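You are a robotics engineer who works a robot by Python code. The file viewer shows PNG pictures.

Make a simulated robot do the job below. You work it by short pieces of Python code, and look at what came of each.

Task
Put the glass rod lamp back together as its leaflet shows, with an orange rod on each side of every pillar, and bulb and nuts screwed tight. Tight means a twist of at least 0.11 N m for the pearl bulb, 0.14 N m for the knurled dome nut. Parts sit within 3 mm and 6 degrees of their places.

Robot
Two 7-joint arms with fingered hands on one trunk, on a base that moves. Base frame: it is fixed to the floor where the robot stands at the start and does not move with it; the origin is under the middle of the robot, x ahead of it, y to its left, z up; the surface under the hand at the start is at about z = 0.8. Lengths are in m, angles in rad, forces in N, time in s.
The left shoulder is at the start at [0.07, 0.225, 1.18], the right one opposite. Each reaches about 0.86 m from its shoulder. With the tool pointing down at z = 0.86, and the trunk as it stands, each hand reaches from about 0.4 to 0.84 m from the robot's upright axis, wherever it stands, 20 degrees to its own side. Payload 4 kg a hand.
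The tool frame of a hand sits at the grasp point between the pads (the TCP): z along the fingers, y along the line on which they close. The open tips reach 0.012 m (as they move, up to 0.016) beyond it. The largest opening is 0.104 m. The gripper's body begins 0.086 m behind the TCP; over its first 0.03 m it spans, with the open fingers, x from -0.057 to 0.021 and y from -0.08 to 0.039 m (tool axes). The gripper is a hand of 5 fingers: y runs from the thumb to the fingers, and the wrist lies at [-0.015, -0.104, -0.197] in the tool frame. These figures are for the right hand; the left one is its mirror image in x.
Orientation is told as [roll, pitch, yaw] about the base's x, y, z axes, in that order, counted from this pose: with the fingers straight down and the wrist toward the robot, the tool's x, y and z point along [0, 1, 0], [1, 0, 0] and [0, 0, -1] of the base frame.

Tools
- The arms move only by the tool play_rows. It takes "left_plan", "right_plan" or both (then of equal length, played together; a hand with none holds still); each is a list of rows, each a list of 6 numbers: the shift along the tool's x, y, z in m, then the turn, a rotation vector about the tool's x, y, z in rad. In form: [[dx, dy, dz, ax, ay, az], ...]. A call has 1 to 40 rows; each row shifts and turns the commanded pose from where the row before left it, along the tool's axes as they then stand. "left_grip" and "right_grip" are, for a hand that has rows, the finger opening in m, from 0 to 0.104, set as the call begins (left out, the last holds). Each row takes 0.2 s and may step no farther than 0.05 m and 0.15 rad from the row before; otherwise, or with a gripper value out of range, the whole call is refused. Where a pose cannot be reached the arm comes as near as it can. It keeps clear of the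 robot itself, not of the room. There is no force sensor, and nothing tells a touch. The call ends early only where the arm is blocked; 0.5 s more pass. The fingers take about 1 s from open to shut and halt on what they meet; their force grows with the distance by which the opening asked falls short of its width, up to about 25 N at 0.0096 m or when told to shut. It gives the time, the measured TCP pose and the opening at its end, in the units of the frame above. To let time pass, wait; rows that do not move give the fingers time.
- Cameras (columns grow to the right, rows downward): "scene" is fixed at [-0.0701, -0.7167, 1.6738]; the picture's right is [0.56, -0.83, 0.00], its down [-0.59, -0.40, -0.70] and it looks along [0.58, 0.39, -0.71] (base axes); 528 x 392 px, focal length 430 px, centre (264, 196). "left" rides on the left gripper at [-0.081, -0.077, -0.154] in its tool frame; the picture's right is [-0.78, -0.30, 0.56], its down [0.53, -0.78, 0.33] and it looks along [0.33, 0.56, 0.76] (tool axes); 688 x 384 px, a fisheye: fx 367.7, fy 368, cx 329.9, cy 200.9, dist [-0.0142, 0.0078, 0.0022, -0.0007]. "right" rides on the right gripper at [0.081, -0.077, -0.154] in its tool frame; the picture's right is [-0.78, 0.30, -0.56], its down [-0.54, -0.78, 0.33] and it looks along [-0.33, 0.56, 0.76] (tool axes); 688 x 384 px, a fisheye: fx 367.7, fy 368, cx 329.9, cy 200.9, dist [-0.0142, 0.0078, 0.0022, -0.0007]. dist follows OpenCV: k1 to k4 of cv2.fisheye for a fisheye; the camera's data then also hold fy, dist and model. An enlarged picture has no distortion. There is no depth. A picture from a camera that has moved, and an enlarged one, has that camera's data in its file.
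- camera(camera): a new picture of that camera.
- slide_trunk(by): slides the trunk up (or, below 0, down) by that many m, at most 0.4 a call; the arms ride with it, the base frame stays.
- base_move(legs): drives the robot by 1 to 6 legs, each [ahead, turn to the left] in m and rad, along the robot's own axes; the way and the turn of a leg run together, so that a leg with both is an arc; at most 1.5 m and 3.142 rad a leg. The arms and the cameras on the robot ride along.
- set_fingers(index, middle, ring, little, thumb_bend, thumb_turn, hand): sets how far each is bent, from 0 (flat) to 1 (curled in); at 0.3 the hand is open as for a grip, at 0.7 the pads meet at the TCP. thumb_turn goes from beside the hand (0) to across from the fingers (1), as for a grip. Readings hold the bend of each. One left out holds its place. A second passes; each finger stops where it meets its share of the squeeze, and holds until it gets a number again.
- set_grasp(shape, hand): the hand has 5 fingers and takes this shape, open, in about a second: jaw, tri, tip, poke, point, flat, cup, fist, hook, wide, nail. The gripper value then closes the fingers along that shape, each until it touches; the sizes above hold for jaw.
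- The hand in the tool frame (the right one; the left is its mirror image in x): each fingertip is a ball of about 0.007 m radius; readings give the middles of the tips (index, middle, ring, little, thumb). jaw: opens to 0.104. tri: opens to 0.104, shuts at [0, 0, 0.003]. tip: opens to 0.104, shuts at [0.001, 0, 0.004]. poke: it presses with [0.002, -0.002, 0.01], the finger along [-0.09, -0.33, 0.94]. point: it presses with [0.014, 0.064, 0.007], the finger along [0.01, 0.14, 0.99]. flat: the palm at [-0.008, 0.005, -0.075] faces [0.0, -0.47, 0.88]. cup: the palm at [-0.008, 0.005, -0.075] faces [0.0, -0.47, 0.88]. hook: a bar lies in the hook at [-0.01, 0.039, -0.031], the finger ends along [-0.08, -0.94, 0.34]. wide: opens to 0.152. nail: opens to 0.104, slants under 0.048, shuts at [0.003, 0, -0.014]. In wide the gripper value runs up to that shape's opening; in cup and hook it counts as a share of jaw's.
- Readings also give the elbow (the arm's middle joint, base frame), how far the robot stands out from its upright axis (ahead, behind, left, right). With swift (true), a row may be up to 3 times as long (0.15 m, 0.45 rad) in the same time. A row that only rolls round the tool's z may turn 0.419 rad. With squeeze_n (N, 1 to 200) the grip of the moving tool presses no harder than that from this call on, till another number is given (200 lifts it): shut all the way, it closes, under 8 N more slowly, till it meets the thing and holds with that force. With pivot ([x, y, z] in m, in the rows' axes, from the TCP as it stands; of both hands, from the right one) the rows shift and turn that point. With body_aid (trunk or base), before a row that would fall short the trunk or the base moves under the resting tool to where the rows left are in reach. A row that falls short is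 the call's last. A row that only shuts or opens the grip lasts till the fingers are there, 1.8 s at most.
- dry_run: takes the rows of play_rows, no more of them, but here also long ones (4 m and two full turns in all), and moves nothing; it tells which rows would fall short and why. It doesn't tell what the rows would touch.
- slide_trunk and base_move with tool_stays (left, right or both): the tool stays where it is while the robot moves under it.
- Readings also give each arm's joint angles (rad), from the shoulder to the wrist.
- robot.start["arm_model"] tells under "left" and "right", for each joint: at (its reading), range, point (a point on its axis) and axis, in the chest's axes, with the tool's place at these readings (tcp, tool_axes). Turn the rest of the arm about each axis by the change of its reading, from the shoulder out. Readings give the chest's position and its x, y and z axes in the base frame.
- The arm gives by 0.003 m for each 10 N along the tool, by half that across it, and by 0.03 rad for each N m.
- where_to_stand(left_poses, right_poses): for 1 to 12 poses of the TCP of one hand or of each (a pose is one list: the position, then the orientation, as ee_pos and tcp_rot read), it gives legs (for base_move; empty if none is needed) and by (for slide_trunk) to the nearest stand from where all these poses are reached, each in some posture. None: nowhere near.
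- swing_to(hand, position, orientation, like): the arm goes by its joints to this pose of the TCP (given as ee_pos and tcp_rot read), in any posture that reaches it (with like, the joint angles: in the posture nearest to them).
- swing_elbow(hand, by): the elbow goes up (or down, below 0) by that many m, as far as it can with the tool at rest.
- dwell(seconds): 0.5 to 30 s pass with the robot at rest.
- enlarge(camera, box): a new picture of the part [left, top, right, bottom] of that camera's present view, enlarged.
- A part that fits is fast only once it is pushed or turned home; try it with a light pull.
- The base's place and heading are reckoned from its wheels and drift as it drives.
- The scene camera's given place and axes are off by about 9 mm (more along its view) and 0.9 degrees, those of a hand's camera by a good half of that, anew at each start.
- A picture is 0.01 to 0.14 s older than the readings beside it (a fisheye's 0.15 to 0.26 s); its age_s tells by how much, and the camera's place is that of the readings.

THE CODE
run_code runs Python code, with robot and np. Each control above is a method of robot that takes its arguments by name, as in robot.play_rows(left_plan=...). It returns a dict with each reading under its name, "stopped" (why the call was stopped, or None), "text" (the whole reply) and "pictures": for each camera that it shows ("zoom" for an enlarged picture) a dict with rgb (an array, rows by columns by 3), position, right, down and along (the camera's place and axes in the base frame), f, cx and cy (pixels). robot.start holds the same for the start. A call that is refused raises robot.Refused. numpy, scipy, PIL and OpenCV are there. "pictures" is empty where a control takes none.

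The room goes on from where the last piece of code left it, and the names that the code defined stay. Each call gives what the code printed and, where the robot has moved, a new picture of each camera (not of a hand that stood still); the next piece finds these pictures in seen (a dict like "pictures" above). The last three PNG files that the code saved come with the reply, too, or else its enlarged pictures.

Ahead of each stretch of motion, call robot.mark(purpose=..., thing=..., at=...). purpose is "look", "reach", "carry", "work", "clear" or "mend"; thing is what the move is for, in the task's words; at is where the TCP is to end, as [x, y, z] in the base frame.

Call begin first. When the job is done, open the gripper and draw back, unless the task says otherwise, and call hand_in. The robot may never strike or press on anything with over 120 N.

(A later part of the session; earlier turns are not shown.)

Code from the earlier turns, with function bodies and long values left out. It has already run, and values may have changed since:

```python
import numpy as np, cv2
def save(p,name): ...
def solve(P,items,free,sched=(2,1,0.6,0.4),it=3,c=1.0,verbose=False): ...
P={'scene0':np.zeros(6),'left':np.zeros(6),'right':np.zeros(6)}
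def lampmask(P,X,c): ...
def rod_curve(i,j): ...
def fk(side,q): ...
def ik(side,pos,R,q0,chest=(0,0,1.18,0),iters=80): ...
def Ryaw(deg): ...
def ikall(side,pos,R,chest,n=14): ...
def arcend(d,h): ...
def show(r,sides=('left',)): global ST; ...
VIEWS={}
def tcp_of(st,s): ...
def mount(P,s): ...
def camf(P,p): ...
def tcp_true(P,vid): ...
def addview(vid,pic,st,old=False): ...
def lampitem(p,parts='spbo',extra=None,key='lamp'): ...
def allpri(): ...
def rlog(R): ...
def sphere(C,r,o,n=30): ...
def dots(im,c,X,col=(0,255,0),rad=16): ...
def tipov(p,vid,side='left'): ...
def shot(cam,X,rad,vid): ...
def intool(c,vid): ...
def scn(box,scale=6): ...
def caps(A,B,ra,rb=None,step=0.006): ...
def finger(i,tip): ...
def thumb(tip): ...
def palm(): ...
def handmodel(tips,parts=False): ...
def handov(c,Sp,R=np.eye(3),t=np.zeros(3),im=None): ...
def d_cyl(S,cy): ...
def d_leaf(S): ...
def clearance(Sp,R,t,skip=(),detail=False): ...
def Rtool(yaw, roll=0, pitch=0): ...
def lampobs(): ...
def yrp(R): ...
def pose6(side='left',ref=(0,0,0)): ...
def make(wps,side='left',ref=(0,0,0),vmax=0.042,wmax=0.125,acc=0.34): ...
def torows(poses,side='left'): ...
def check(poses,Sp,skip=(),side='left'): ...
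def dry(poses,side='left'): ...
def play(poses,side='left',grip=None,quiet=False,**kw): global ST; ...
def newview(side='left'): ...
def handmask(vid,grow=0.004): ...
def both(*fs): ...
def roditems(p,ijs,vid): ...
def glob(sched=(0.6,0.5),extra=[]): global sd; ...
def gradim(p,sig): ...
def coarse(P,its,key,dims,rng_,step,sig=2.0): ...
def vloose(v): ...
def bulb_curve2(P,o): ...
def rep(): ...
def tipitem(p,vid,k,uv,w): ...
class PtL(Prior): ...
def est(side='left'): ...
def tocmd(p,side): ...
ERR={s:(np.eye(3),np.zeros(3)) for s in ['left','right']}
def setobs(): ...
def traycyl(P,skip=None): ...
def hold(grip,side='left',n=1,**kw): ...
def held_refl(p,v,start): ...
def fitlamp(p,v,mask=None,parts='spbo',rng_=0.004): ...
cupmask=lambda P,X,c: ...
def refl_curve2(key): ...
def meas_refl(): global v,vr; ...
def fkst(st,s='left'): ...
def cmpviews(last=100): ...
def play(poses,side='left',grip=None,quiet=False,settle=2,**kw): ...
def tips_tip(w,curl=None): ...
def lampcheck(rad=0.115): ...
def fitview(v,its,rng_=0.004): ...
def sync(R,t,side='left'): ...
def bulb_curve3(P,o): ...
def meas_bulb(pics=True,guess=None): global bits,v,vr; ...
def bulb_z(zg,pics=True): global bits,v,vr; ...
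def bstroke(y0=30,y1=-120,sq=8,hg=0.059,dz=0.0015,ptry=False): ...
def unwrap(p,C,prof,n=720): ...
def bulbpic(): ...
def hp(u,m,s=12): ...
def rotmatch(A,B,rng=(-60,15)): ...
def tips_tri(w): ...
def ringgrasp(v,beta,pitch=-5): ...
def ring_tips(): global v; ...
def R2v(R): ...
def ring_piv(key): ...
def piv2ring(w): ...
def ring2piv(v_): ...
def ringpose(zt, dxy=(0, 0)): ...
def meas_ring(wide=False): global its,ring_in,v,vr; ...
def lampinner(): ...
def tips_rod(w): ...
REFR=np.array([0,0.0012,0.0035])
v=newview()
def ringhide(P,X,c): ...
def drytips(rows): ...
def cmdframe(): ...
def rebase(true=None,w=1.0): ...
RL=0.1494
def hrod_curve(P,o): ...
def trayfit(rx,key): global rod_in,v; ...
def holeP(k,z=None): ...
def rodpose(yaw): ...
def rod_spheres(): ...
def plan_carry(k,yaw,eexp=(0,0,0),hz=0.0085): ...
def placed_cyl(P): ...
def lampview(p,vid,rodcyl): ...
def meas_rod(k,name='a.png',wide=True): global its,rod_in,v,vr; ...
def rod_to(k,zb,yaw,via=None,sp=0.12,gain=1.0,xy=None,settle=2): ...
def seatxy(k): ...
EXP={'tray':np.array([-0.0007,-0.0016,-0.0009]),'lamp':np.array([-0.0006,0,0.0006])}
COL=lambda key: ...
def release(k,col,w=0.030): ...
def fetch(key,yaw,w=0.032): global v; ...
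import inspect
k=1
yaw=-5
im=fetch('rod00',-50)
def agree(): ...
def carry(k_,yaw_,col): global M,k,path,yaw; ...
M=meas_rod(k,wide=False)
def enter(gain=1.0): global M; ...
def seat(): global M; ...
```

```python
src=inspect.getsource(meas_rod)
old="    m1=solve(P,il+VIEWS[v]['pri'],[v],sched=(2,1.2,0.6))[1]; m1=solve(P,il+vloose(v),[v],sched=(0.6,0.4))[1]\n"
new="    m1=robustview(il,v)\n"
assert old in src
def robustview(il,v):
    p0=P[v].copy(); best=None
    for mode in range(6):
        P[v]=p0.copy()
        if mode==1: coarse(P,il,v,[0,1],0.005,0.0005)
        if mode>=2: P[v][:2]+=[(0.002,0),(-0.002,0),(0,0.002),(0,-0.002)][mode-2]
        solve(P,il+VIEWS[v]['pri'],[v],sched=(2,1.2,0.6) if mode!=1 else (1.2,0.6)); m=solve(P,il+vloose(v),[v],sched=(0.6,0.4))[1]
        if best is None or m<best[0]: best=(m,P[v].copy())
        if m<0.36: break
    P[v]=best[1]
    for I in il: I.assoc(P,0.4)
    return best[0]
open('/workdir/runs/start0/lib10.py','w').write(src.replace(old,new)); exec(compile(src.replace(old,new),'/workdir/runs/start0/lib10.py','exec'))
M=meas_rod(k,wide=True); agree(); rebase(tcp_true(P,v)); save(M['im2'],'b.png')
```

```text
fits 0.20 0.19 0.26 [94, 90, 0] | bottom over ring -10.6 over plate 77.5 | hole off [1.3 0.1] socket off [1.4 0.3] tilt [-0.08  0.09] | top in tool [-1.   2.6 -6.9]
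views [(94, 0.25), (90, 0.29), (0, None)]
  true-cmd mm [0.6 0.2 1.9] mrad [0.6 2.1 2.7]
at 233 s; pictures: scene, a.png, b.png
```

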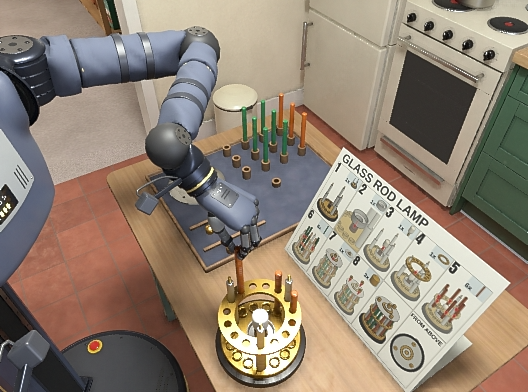

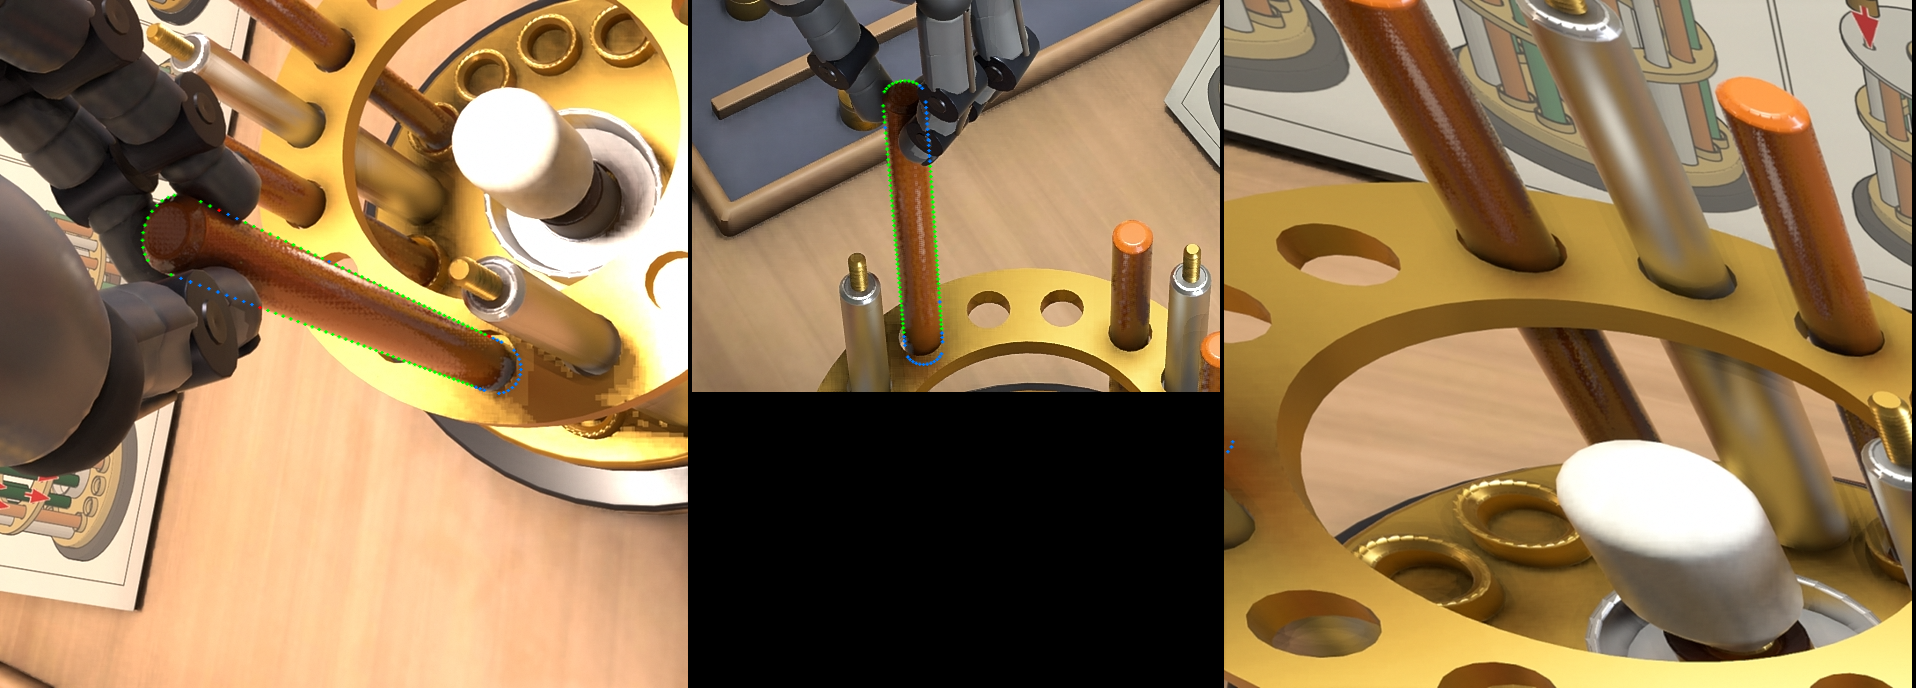

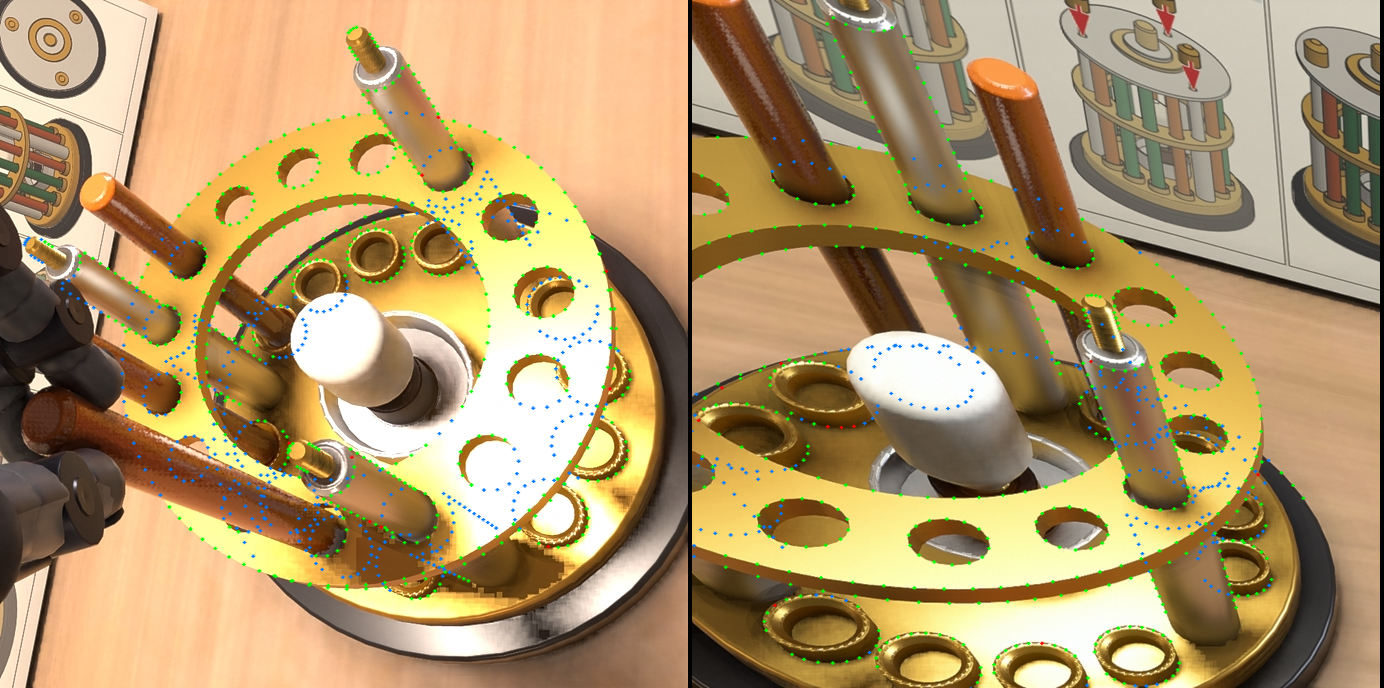

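```python
print(seat()); save(M['im2'],'b.png')
```

```text
Traceback (most recent call last):
  File "code106", line 1, in <module>
    print(seat()); save(M['im2'],'b.png')
          ~~~~^^
  File "code103", line 11, in seat
    M=meas_rod(k,wide=False,name='c.png'); agree(); rebase(tcp_true(P,v)); lampcheck()
  File "code22", line 18, in shot
    p=look(cam,X,rad); p['view']='scene' if cam=='scene' else vid; return p
Refused: -3 is not a number from 0 to 688
at 235 s; pictures: scene, left, 1035_zoom.png, 1037_zoom.png, 1039_zoom.png
```

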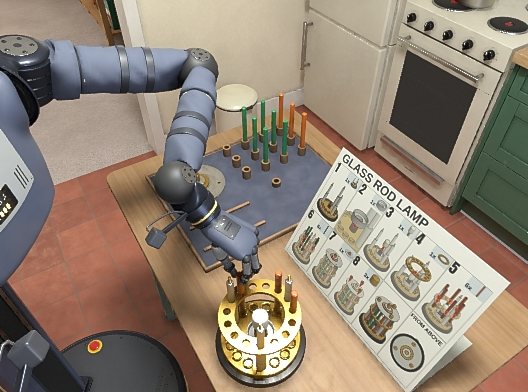

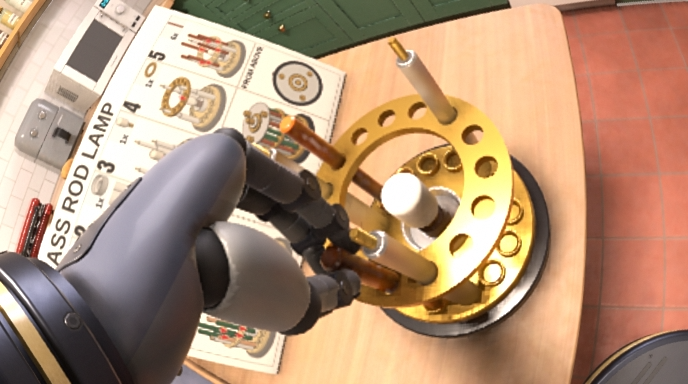

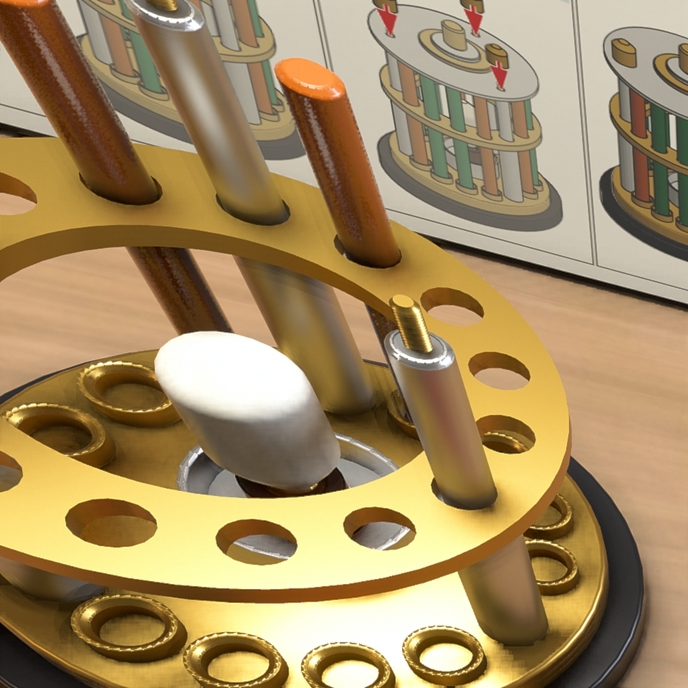

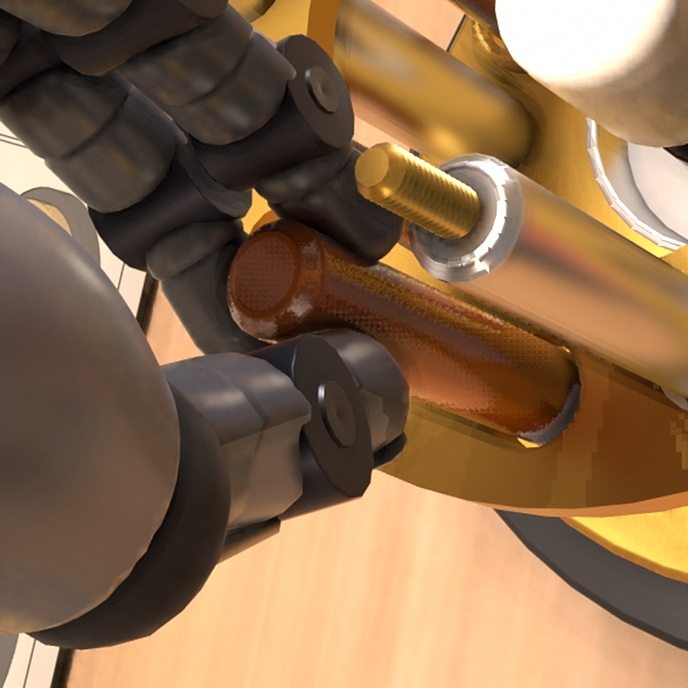

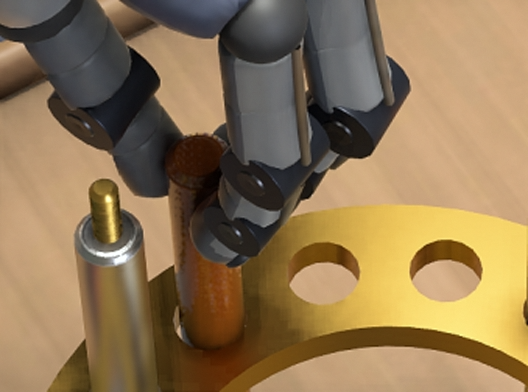

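```python
src=open('/workdir/runs/start0/lib10.py').read()
src=src.replace("; pr2=shot('right',mid,rad*1.15,vr)","\n    try: pr2=shot('right',mid,rad*1.15,vr)\n    except Exception: pr2=dict(pr)")
open('/workdir/runs/start0/lib10.py','w').write(src); exec(compile(src,'/workdir/runs/start0/lib10.py','exec'))
M=meas_rod(k,wide=False); agree(); rebase(tcp_true(P,v)); _=lampcheck(); save(M['im2'],'b.png')
```

```text
fits 0.22 0.18 0.62 [41, 33, 0] | bottom over ring -87.8 over plate 0.3 | hole off [ 0.2 -0.5] socket off [ 0.9 -0. ] tilt [-0.53 -0.07] | top in tool [-1.1  2.7 -7. ]
views [(41, 0.61), (33, 0.59), (0, None)]
  true-cmd mm [ 0.2 -0.3  1.6] mrad [-2.1  1.1  2.4]
lamp shift mm/mrad [-0.    0.11 -0.  ] med 0.25
at 235 s; pictures: scene, a.png, b.png
```

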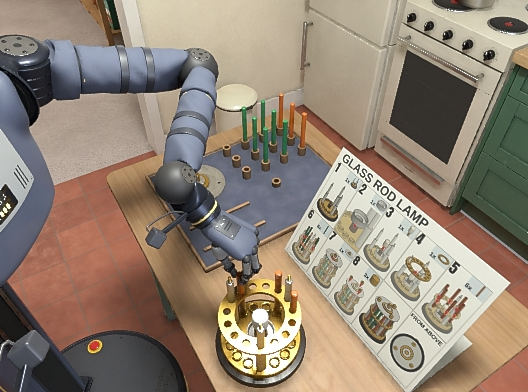

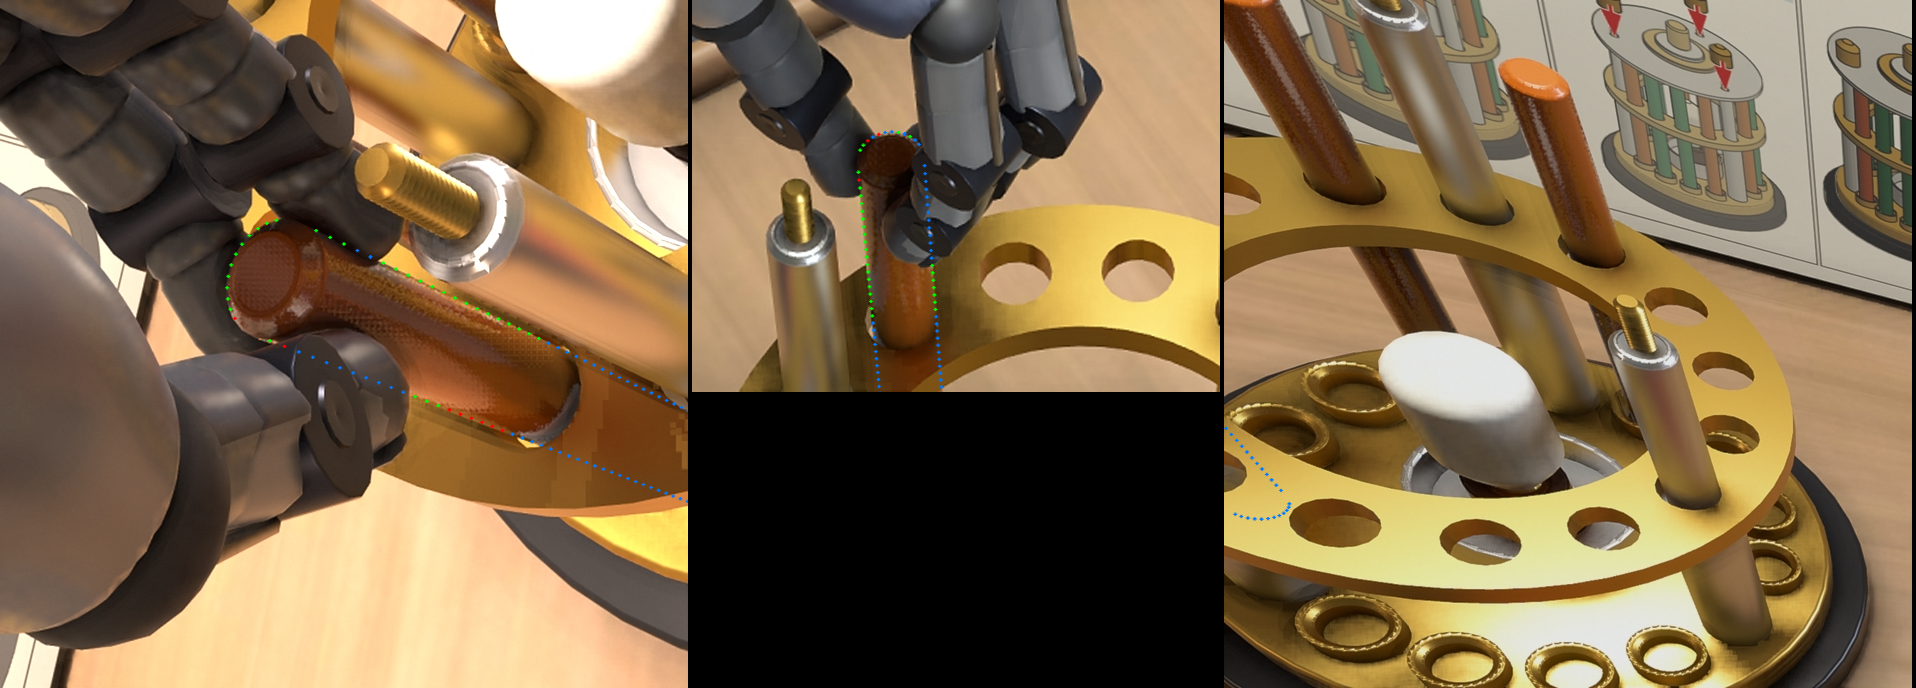

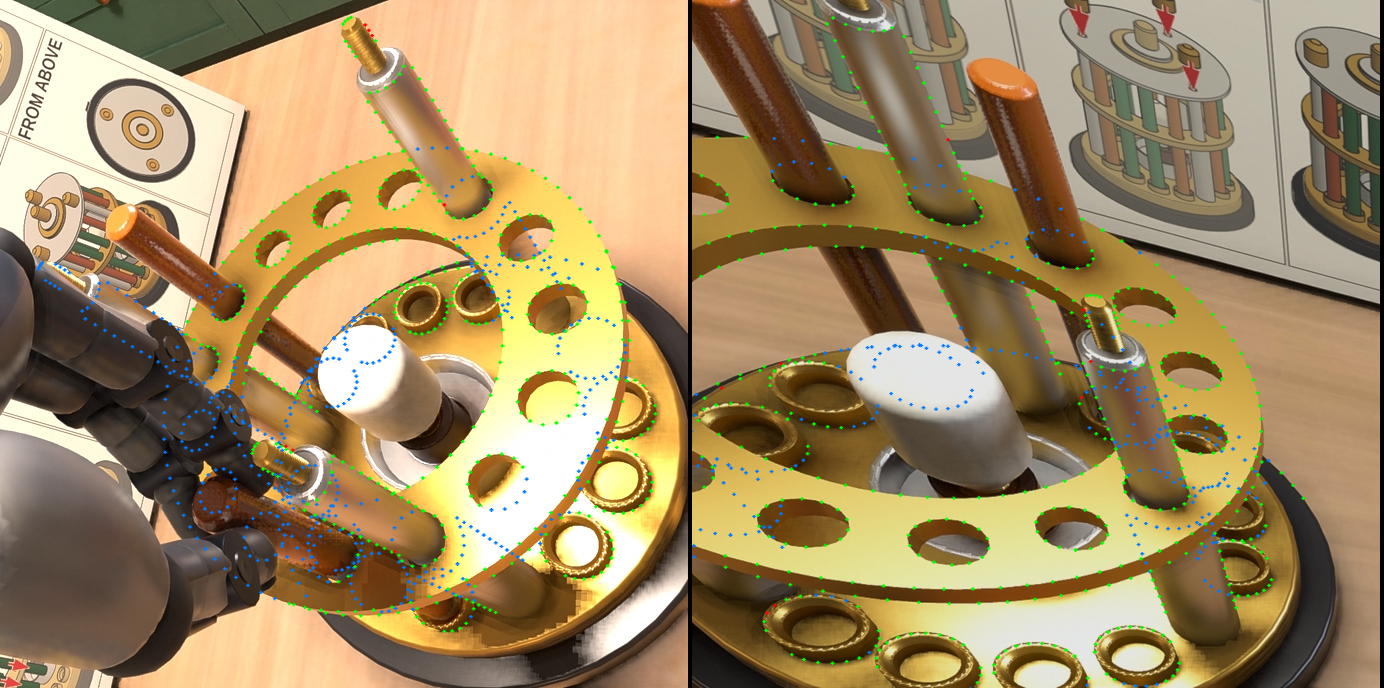

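```python
print({q:P[q].round(4) for q in P if q.startswith('rod') and len(q)==5})
release(4,'orange rod')
im=fetch('rod32',-50); save(im,'a.png'); print(rod_in)
```

```text
{'rod00': array([ 0.7424, -0.0468,  0.7424, -0.0468]), 'rod01': array([ 0.7177, -0.1015,  0.7178, -0.1012]), 'rod02': array([ 0.6931, -0.156 ,  0.693 , -0.1561]), 'rod10': array([ 0.8025, -0.0739,  0.8026, -0.0739]), 'rod11': array([ 0.7778, -0.1287,  0.7781, -0.1283]), 'rod12': array([ 0.7533, -0.1832,  0.7534, -0.183 ]), 'rod20': array([ 0.8626, -0.1009,  0.8629, -0.1009]), 'rod21': array([ 0.838 , -0.1555,  0.8382, -0.1555]), 'rod22': array([ 0.8134, -0.2102,  0.8136, -0.2103]), 'rod30': array([ 0.923 , -0.128 ,  0.9231, -0.1278]), 'rod31': array([ 0.8982, -0.1826,  0.898 , -0.1826]), 'rod32': array([ 0.8735, -0.2372,  0.8736, -0.2373])}
rows 21 min clearance mm 8.0 L4 row 0
Traceback (most recent call last):
  File "code108", line 3, in <module>
    im=fetch('rod32',-50); save(im,'a.png'); print(rod_in)
  File "code88", line 11, in fetch
    d=robot.dry_run(left_plan=torows(path))['text']; assert c>0.002 and d.startswith('every row'),d
                                                            ^^^^^^^^^^^^^^^^^^^^^^^^^^^^^^^^^^^^^
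AssertionError: left hand would fall short: row 18, 19 (row 18: joint 7 at its end (1 is at the shoulder); short by 0.005 m and 0.0 rad; another posture of the arm reaches the last pose; with body_aid the robot looks for a place from which the rows are in reach)
left fingertips at the last pose, as now bent (base frame): [[0.881, -0.258, 0.944], [0.894, -0.247, 0.945], [0.887, -0.215, 1.007], [0.895, -0.206, 1.012], [0.858, -0.218, 0.947]]
at 236 s; pictures: scene, left
```

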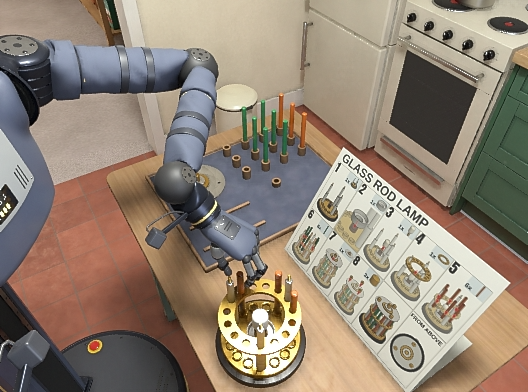

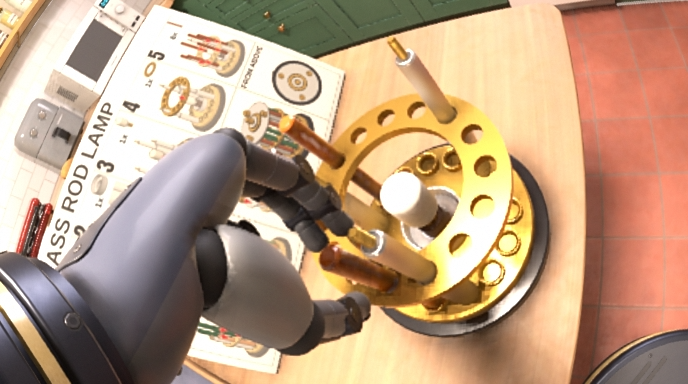

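```python
def fetchpath(key,yaw):
    rx=P[key][:2].copy(); zt=P['rodd'][1]; p=pose6(ref=REFR); off=ERR['left'][1]-EXP['tray']
    W=[((p[0],p[1],1.0,*p[3:]),0.004,0.6),((p[0],p[1],1.04,*p[3:]),0.035,1),((*(rx+off[:2]),1.005,yaw,0,0),0.04,1),((*(np.r_[rx,zt-0.0095]+off),yaw,0,0),0,0.5)]
    return make(W,ref=REFR)
def reach_ok(path): return robot.dry_run(left_plan=torows(path))['text'].startswith('every row')
def pickyaw(key,want):
    y=float(np.clip(want,-50,5))
    for i in range(12):
        if reach_ok(fetchpath(key,y)) and reach_ok(fetchpath(key,y-10)) and reach_ok(fetchpath(key,y+5)): return y
        y+=5 if want<-15 else -5
    raise Exception('no yaw')
y=pickyaw('rod32',-95); print(y)
im=fetch('rod32',y); save(im,'a.png'); print(rod_in)
```

```text
-35.0
rows 21 min clearance mm 8.0 L4 row 0
at rod32 fit 0.29 error in tool mm [-1.1 -1.5  2.6] q [1.272, 1.206, -1.574, 1.119, -1.866, 0.681, -2.618]
  true-cmd mm [ 1.7 -0.1  1.3] mrad [ 2.2 -0.4  1.4]
width 0.0062
tray fit 0.2 rod fit 0.64 bottom in tool [0.0008 0.0008 0.1435] axis [-0.0048 -0.0044 -1.    ] top [ 0.      0.0001 -0.0059]
  true-cmd mm [ 0.8 -0.4  1.9] mrad [ 5.2 -1.3 -0.8]
(array([0.0008, 0.0008, 0.1435]), array([-0.0048, -0.0044, -1.    ]))
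at 243 s; pictures: scene, left, a.png
```

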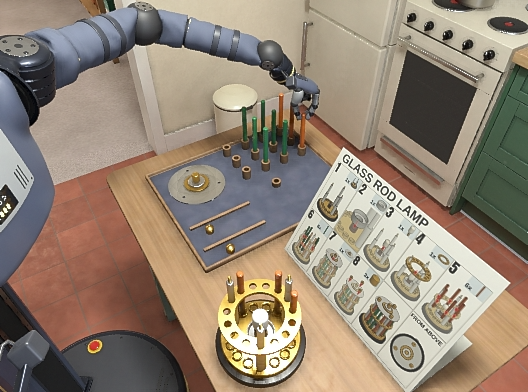

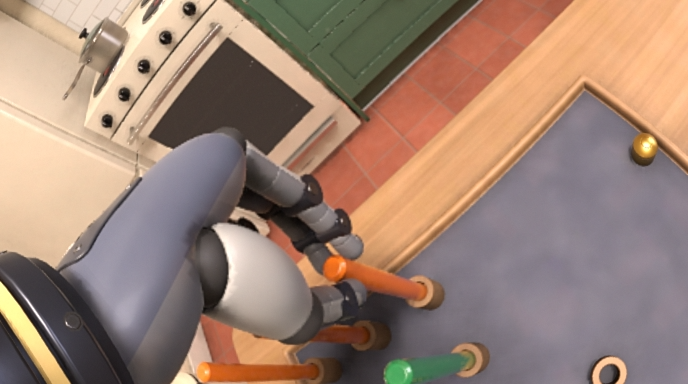

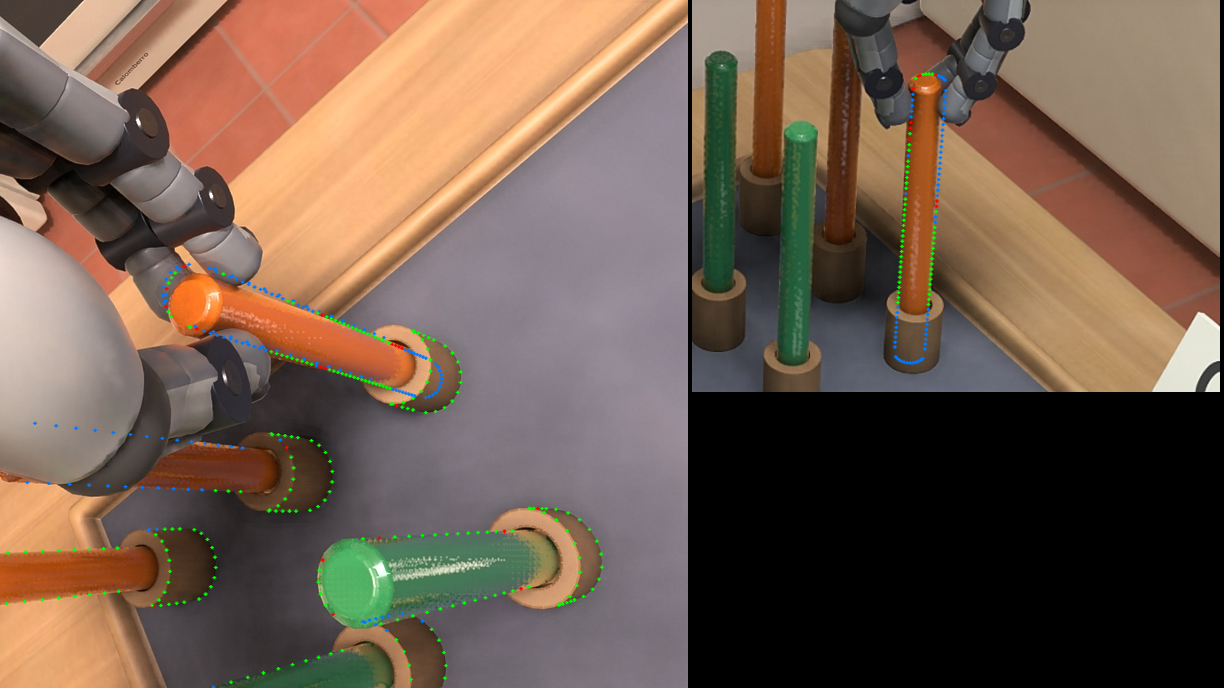

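```python
print(ST['left_fingertips'],ST['left_bend'])
path=plan_carry(6,-95,eexp=EXP['lamp'],hz=0.0085); dry(path)
for q in path: print((q[1]+q[0]@rod_in[0]).round(4))
```

```text
[[-0.0087, 0.0089, 0.0041], [0.0096, 0.0089, 0.0039], [0.0248, -0.0074, -0.0555], [0.0359, -0.0085, -0.0632], [-0.0005, -0.0134, 0.0029]] [0.69, 0.69, 0.96, 0.97, 0.66, 1.0]
carry 25 rows, lift 0.875 cross 1.025 clearance 19.3 pil5
every row is in reach
left fingertips at the last pose, as now bent (base frame): [[0.252, -0.427, 1.067], [0.27, -0.428, 1.066], [0.287, -0.414, 1.126], [0.298, -0.414, 1.133], [0.263, -0.406, 1.067]]
[ 0.8736 -0.2361  0.8187]
[ 0.8736 -0.2361  0.8372]
[ 0.8736 -0.2361  0.8562]
[ 0.8622 -0.2395  0.8766]
[ 0.8397 -0.2463  0.8863]
[ 0.8064 -0.2562  0.8974]
[ 0.7681 -0.2677  0.9102]
[ 0.7298 -0.2791  0.923 ]
[ 0.6916 -0.2906  0.9357]
[ 0.6533 -0.302   0.9485]
[ 0.615  -0.3135  0.9613]
[ 0.5767 -0.325   0.974 ]
[ 0.5384 -0.3364  0.9868]
[ 0.5001 -0.3479  0.9996]
[ 0.4618 -0.3593  1.0109]
[ 0.4228 -0.3711  1.0189]
[ 0.3833 -0.383   1.0236]
[ 0.3435 -0.3951  1.025 ]
[ 0.3063 -0.4064  1.025 ]
[ 0.2806 -0.4143  1.0238]
[ 0.2641 -0.4193  1.0078]
[ 0.2624 -0.4198  0.9841]
[ 0.2624 -0.4198  0.9611]
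[ 0.2624 -0.4198  0.9389]
[ 0.2624 -0.4198  0.9276]
at 243 s; pictures: scene
```

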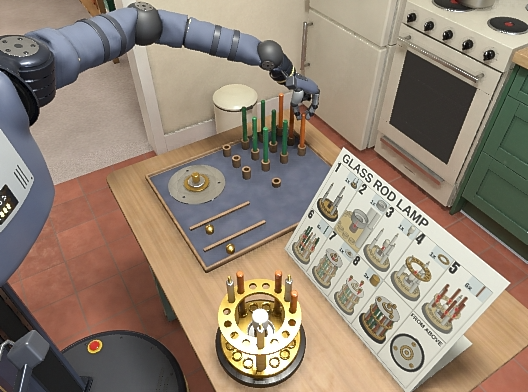

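```python
src=inspect.getsource(plan_carry)
src=src.replace("o=rodpose(yaw); h=holeP(k); z0=P['hold'][2]; off=ERR['left'][1]-eexp",
 "ax=rod_in[1]+np.array([0,0.022,0]); ax/=np.linalg.norm(ax); R_=Rtool(yaw); R_=rv2R(np.cross(R_@ax,EZ))@R_; o=yrp(R_); pb=rod_in[0]+0.141*(rod_in[1]-ax)\n    h=holeP(k); z0=P['hold'][2]; off=ERR['left'][1]-eexp+R_@(rod_in[0]-pb)")
open('/workdir/runs/start0/lib11.py','w').write(src); exec(compile(src,'/workdir/runs/start0/lib11.py','exec'))
carry(6,-95,'orange rod')
```

```text
carry 25 rows, lift 0.875 cross 1.025 clearance 20.1 pil5
fits 0.25 0.19 0.38 [109, 103, 25] | bottom over ring 11.0 over plate 99.2 | hole off [-2.3  0.5] socket off [-3.5  1.9] tilt [ 0.69 -0.41] | top in tool [-0.7  0.6 -6.8]
views [(109, 0.37), (103, 0.41), (25, 0.33)]
  true-cmd mm [-0.1 -0.8  1.1] mrad [5.  1.4 4.3]
q [1.529, 0.508, -1.585, 2.157, -2.215, 1.237, -2.0] rod_in (array([-0.0013, -0.0031,  0.1426]), array([ 0.0043,  0.0247, -0.9997]))
at 249 s; pictures: scene, left, a.png
```

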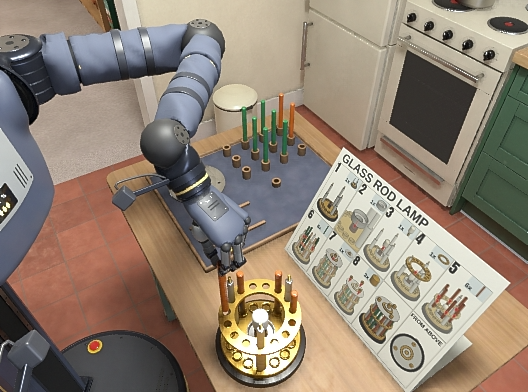

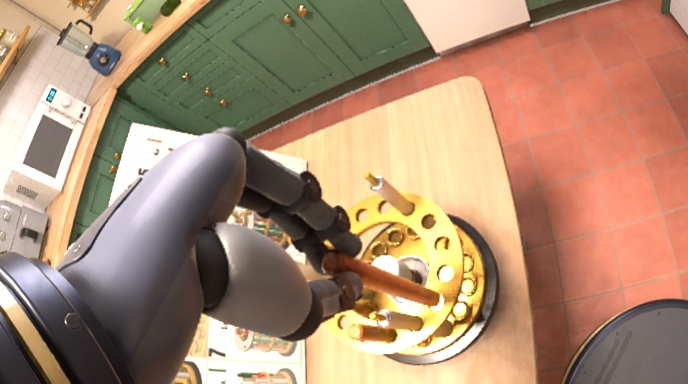

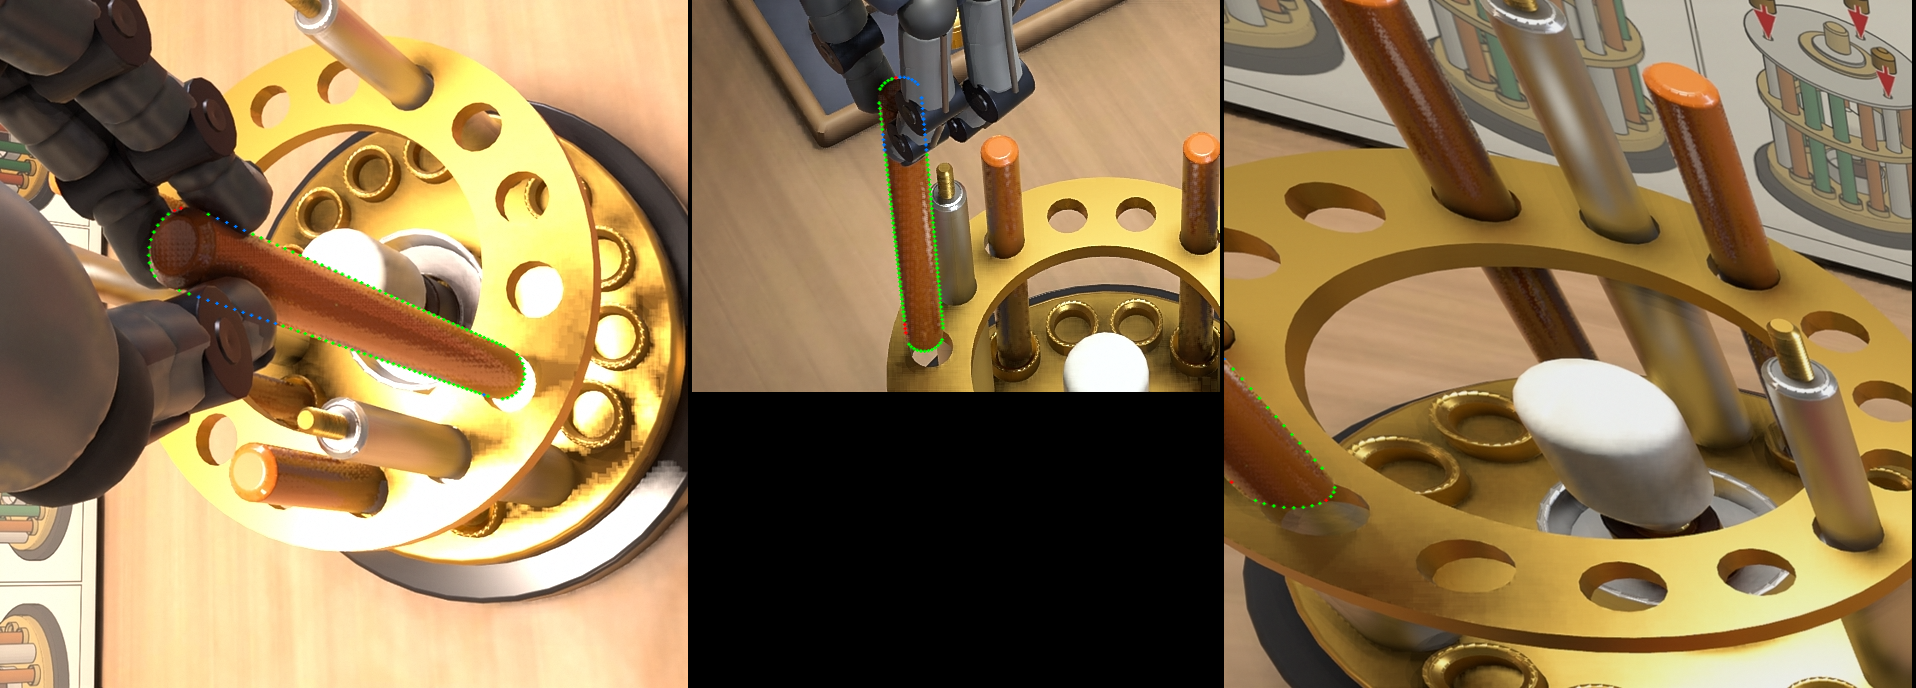

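```python
def seatclear(k,yaw,w=0.030):
    setobs(); lampinner(); R=Rtool(*rodpose(yaw)); t=np.r_[seatxy(k),P['lz'][5]]-R@rod_in[0]
    return [clearance(handmodel(T),R,t,skip=('floor','L%d'%k)) for T in (np.array(ST['left_fingertips']),tips_rod(w))]
sc=seatclear(k,yaw); print(sc); assert min(s[0] for s in sc)>0.002
enter(0.9); print(seat())
```

```text
[(np.float64(0.00897898335510779), 'pil5'), (np.float64(0.006912699214634371), 'pil5')]
fits 0.22 0.18 0.46 [90, 80, 25] | bottom over ring -12.5 over plate 75.8 | hole off [-1.2  1.1] socket off [-2.2  2. ] tilt [ 0.72 -0.06] | top in tool [-0.3  0.9 -6.6]
views [(90, 0.47), (80, 0.45), (25, 0.65)]
  true-cmd mm [0.5 0.7 0.2] mrad [-2.1  2.4 -0.7]
fits 0.23 0.19 0.77 [42, 23, 9] | bottom over ring -87.8 over plate 0.5 | hole off [1.1 0.5] socket off [-0.4  0.8] tilt [1.02 0.3 ] | top in tool [-0.1  0.8 -5.9]
views [(42, 0.95), (23, 0.62), (9, 0.76)]
  true-cmd mm [1.9 1.5 1. ] mrad [-1.3  3.9  3.9]
lamp shift mm/mrad [ 0.05  0.1  -0.48] med 0.27
True
at 253 s; pictures: scene, left, b.png, c.png
```

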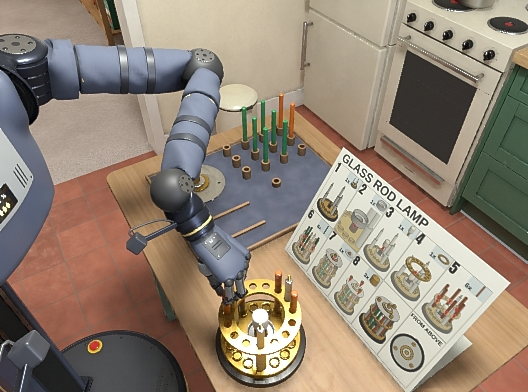

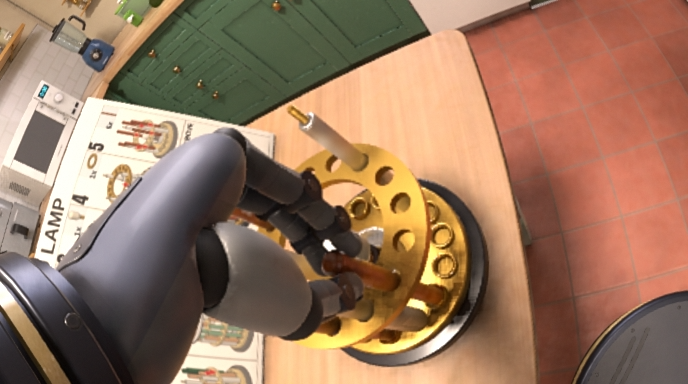

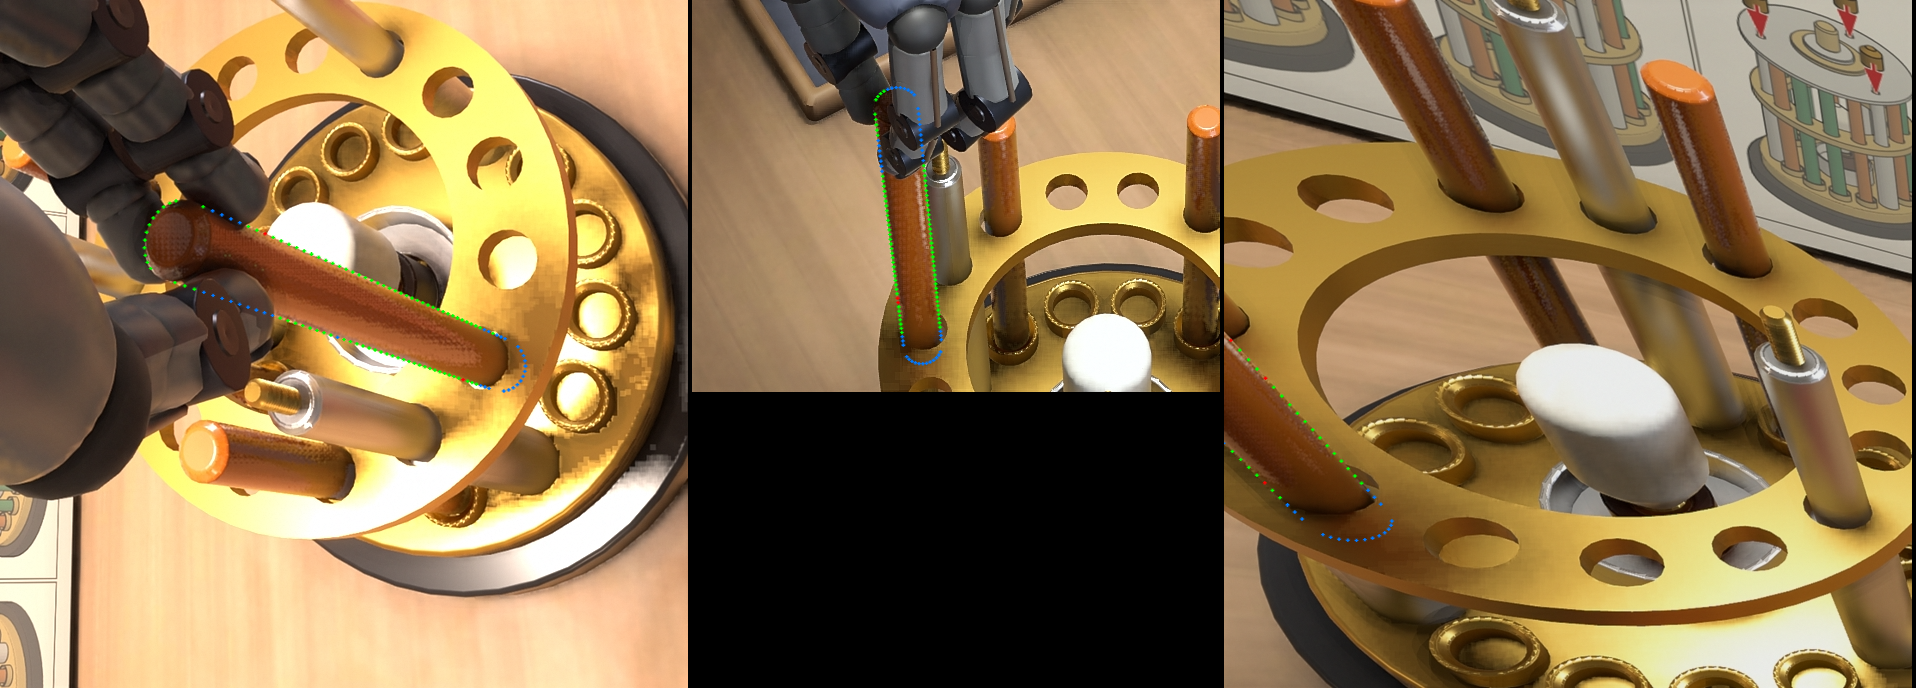

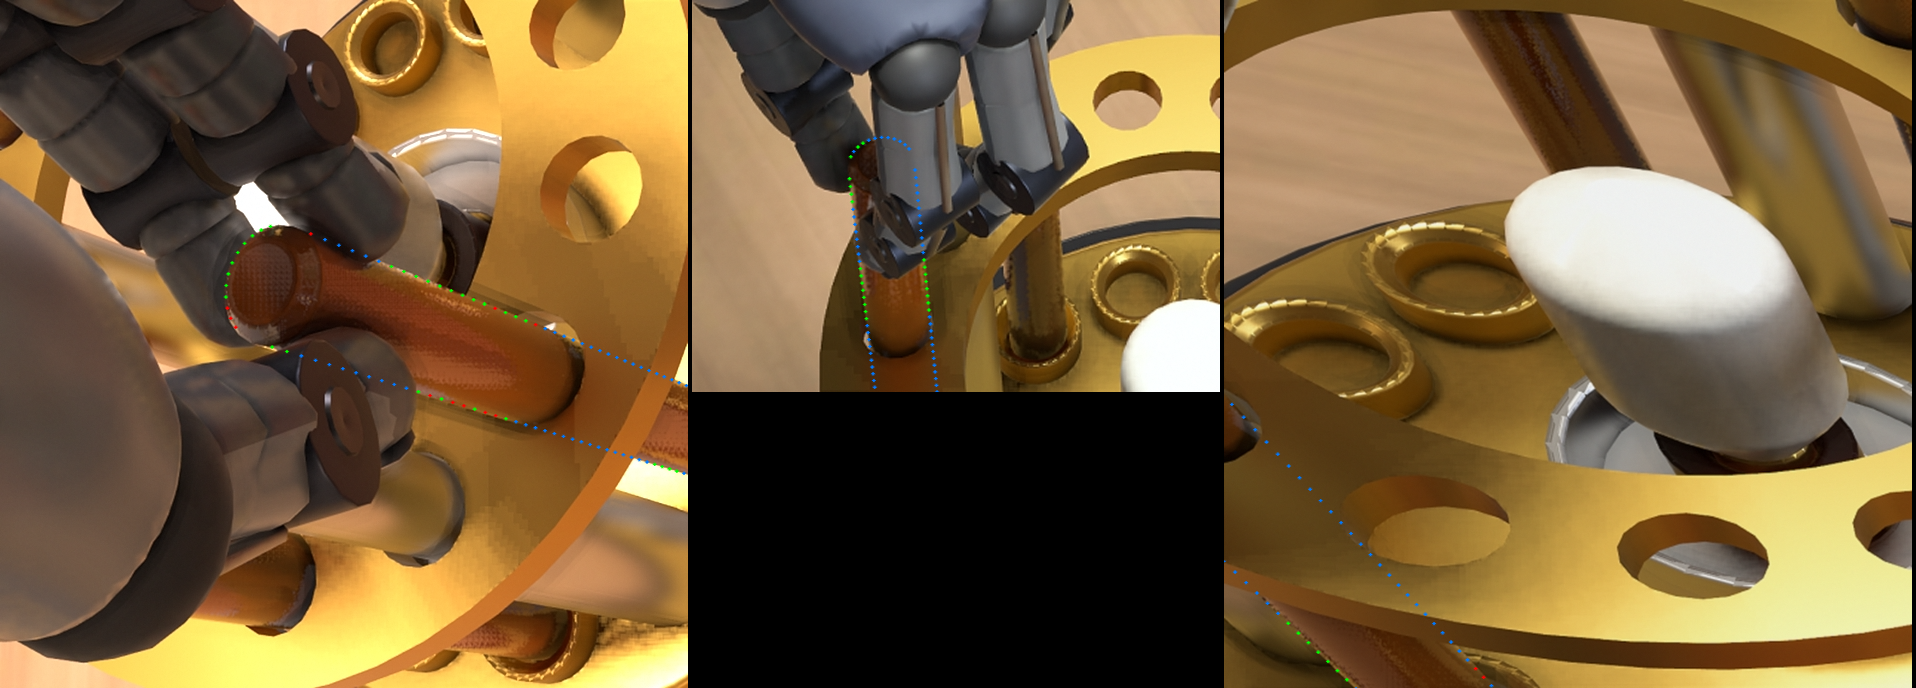

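```python
src=open('/workdir/runs/start0/lib10.py').read()
old="    R,t=tcp_true(P,v); B=t+R@rod_in[0]; z=R@rod_in[1]; top=B+RL*z\n"
new="""    if max(m1,m2)<0.5:
        r0=P['lring'].copy(); solve(P,il+ir+vloose(v)+vloose(vr)+[Prior(lambda P:(P['lring']-r0)/[0.0005,0.0005,0.0001,0.001,0.001,0.005],['lring'])],[v,vr,'lring'],sched=(0.8,0.4),it=2)
        d=(P['lring']-r0)*1e3; h=holeP(k)
        if abs(d[:3]).max()>0.2 or abs(d[3:]).max()>3: print('ring moved mm/mrad',d.round(2))
"""+old
assert old in src
src=src.replace(old,new); open('/workdir/runs/start0/lib10.py','w').write(src); exec(compile(src,'/workdir/runs/start0/lib10.py','exec'))
release(6,'orange rod')
y=pickyaw('rod31',-110); print(y)
im=fetch('rod31',y); save(im,'a.png'); print(ST['left_fingertips'])
path=plan_carry(11,-110,eexp=EXP['lamp'],hz=0.0085); dry(path); print(seatclear(11,-110),seatclear(11,-100))
```

```text
-30.0
rows 23 min clearance mm 7.4 L6 row 0
at rod31 fit 0.25 error in tool mm [-1.4 -0.1  0.5] q [1.274, 1.285, -1.634, 1.098, -1.812, 0.627, -2.623]
  true-cmd mm [1.1 1.4 0.7] mrad [-1.   0.8 -0.3]
width 0.0036
tray fit 0.22 rod fit 0.43 bottom in tool [-0.0019  0.      0.1438] axis [ 0.0054  0.0037 -1.    ] top [-0.001   0.0006 -0.0056]
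  true-cmd mm [1.2 1.7 1.2] mrad [-0.7  0.6  0.3]
[[-0.0087, 0.0087, 0.0047], [0.0083, 0.0067, 0.0038], [0.0255, -0.0074, -0.0612], [0.0342, -0.0073, -0.0673], [0.0004, -0.0122, 0.0028]]
carry 29 rows, lift 0.99 cross 1.005 clearance 13.6 pil0
every row is in reach
left fingertips at the last pose, as now bent (base frame): [[0.249, -0.535, 1.065], [0.266, -0.539, 1.066], [0.287, -0.53, 1.131], [0.297, -0.532, 1.137], [0.265, -0.518, 1.067]]
[(np.float64(0.010523473723476496), 'pil10'), (np.float64(0.01427860580105467), 'pil10')] [(np.float64(0.008696623280566073), 'pil10'), (np.float64(0.010697342752157734), 'pil10')]
at 262 s; pictures: scene, left, a.png
```

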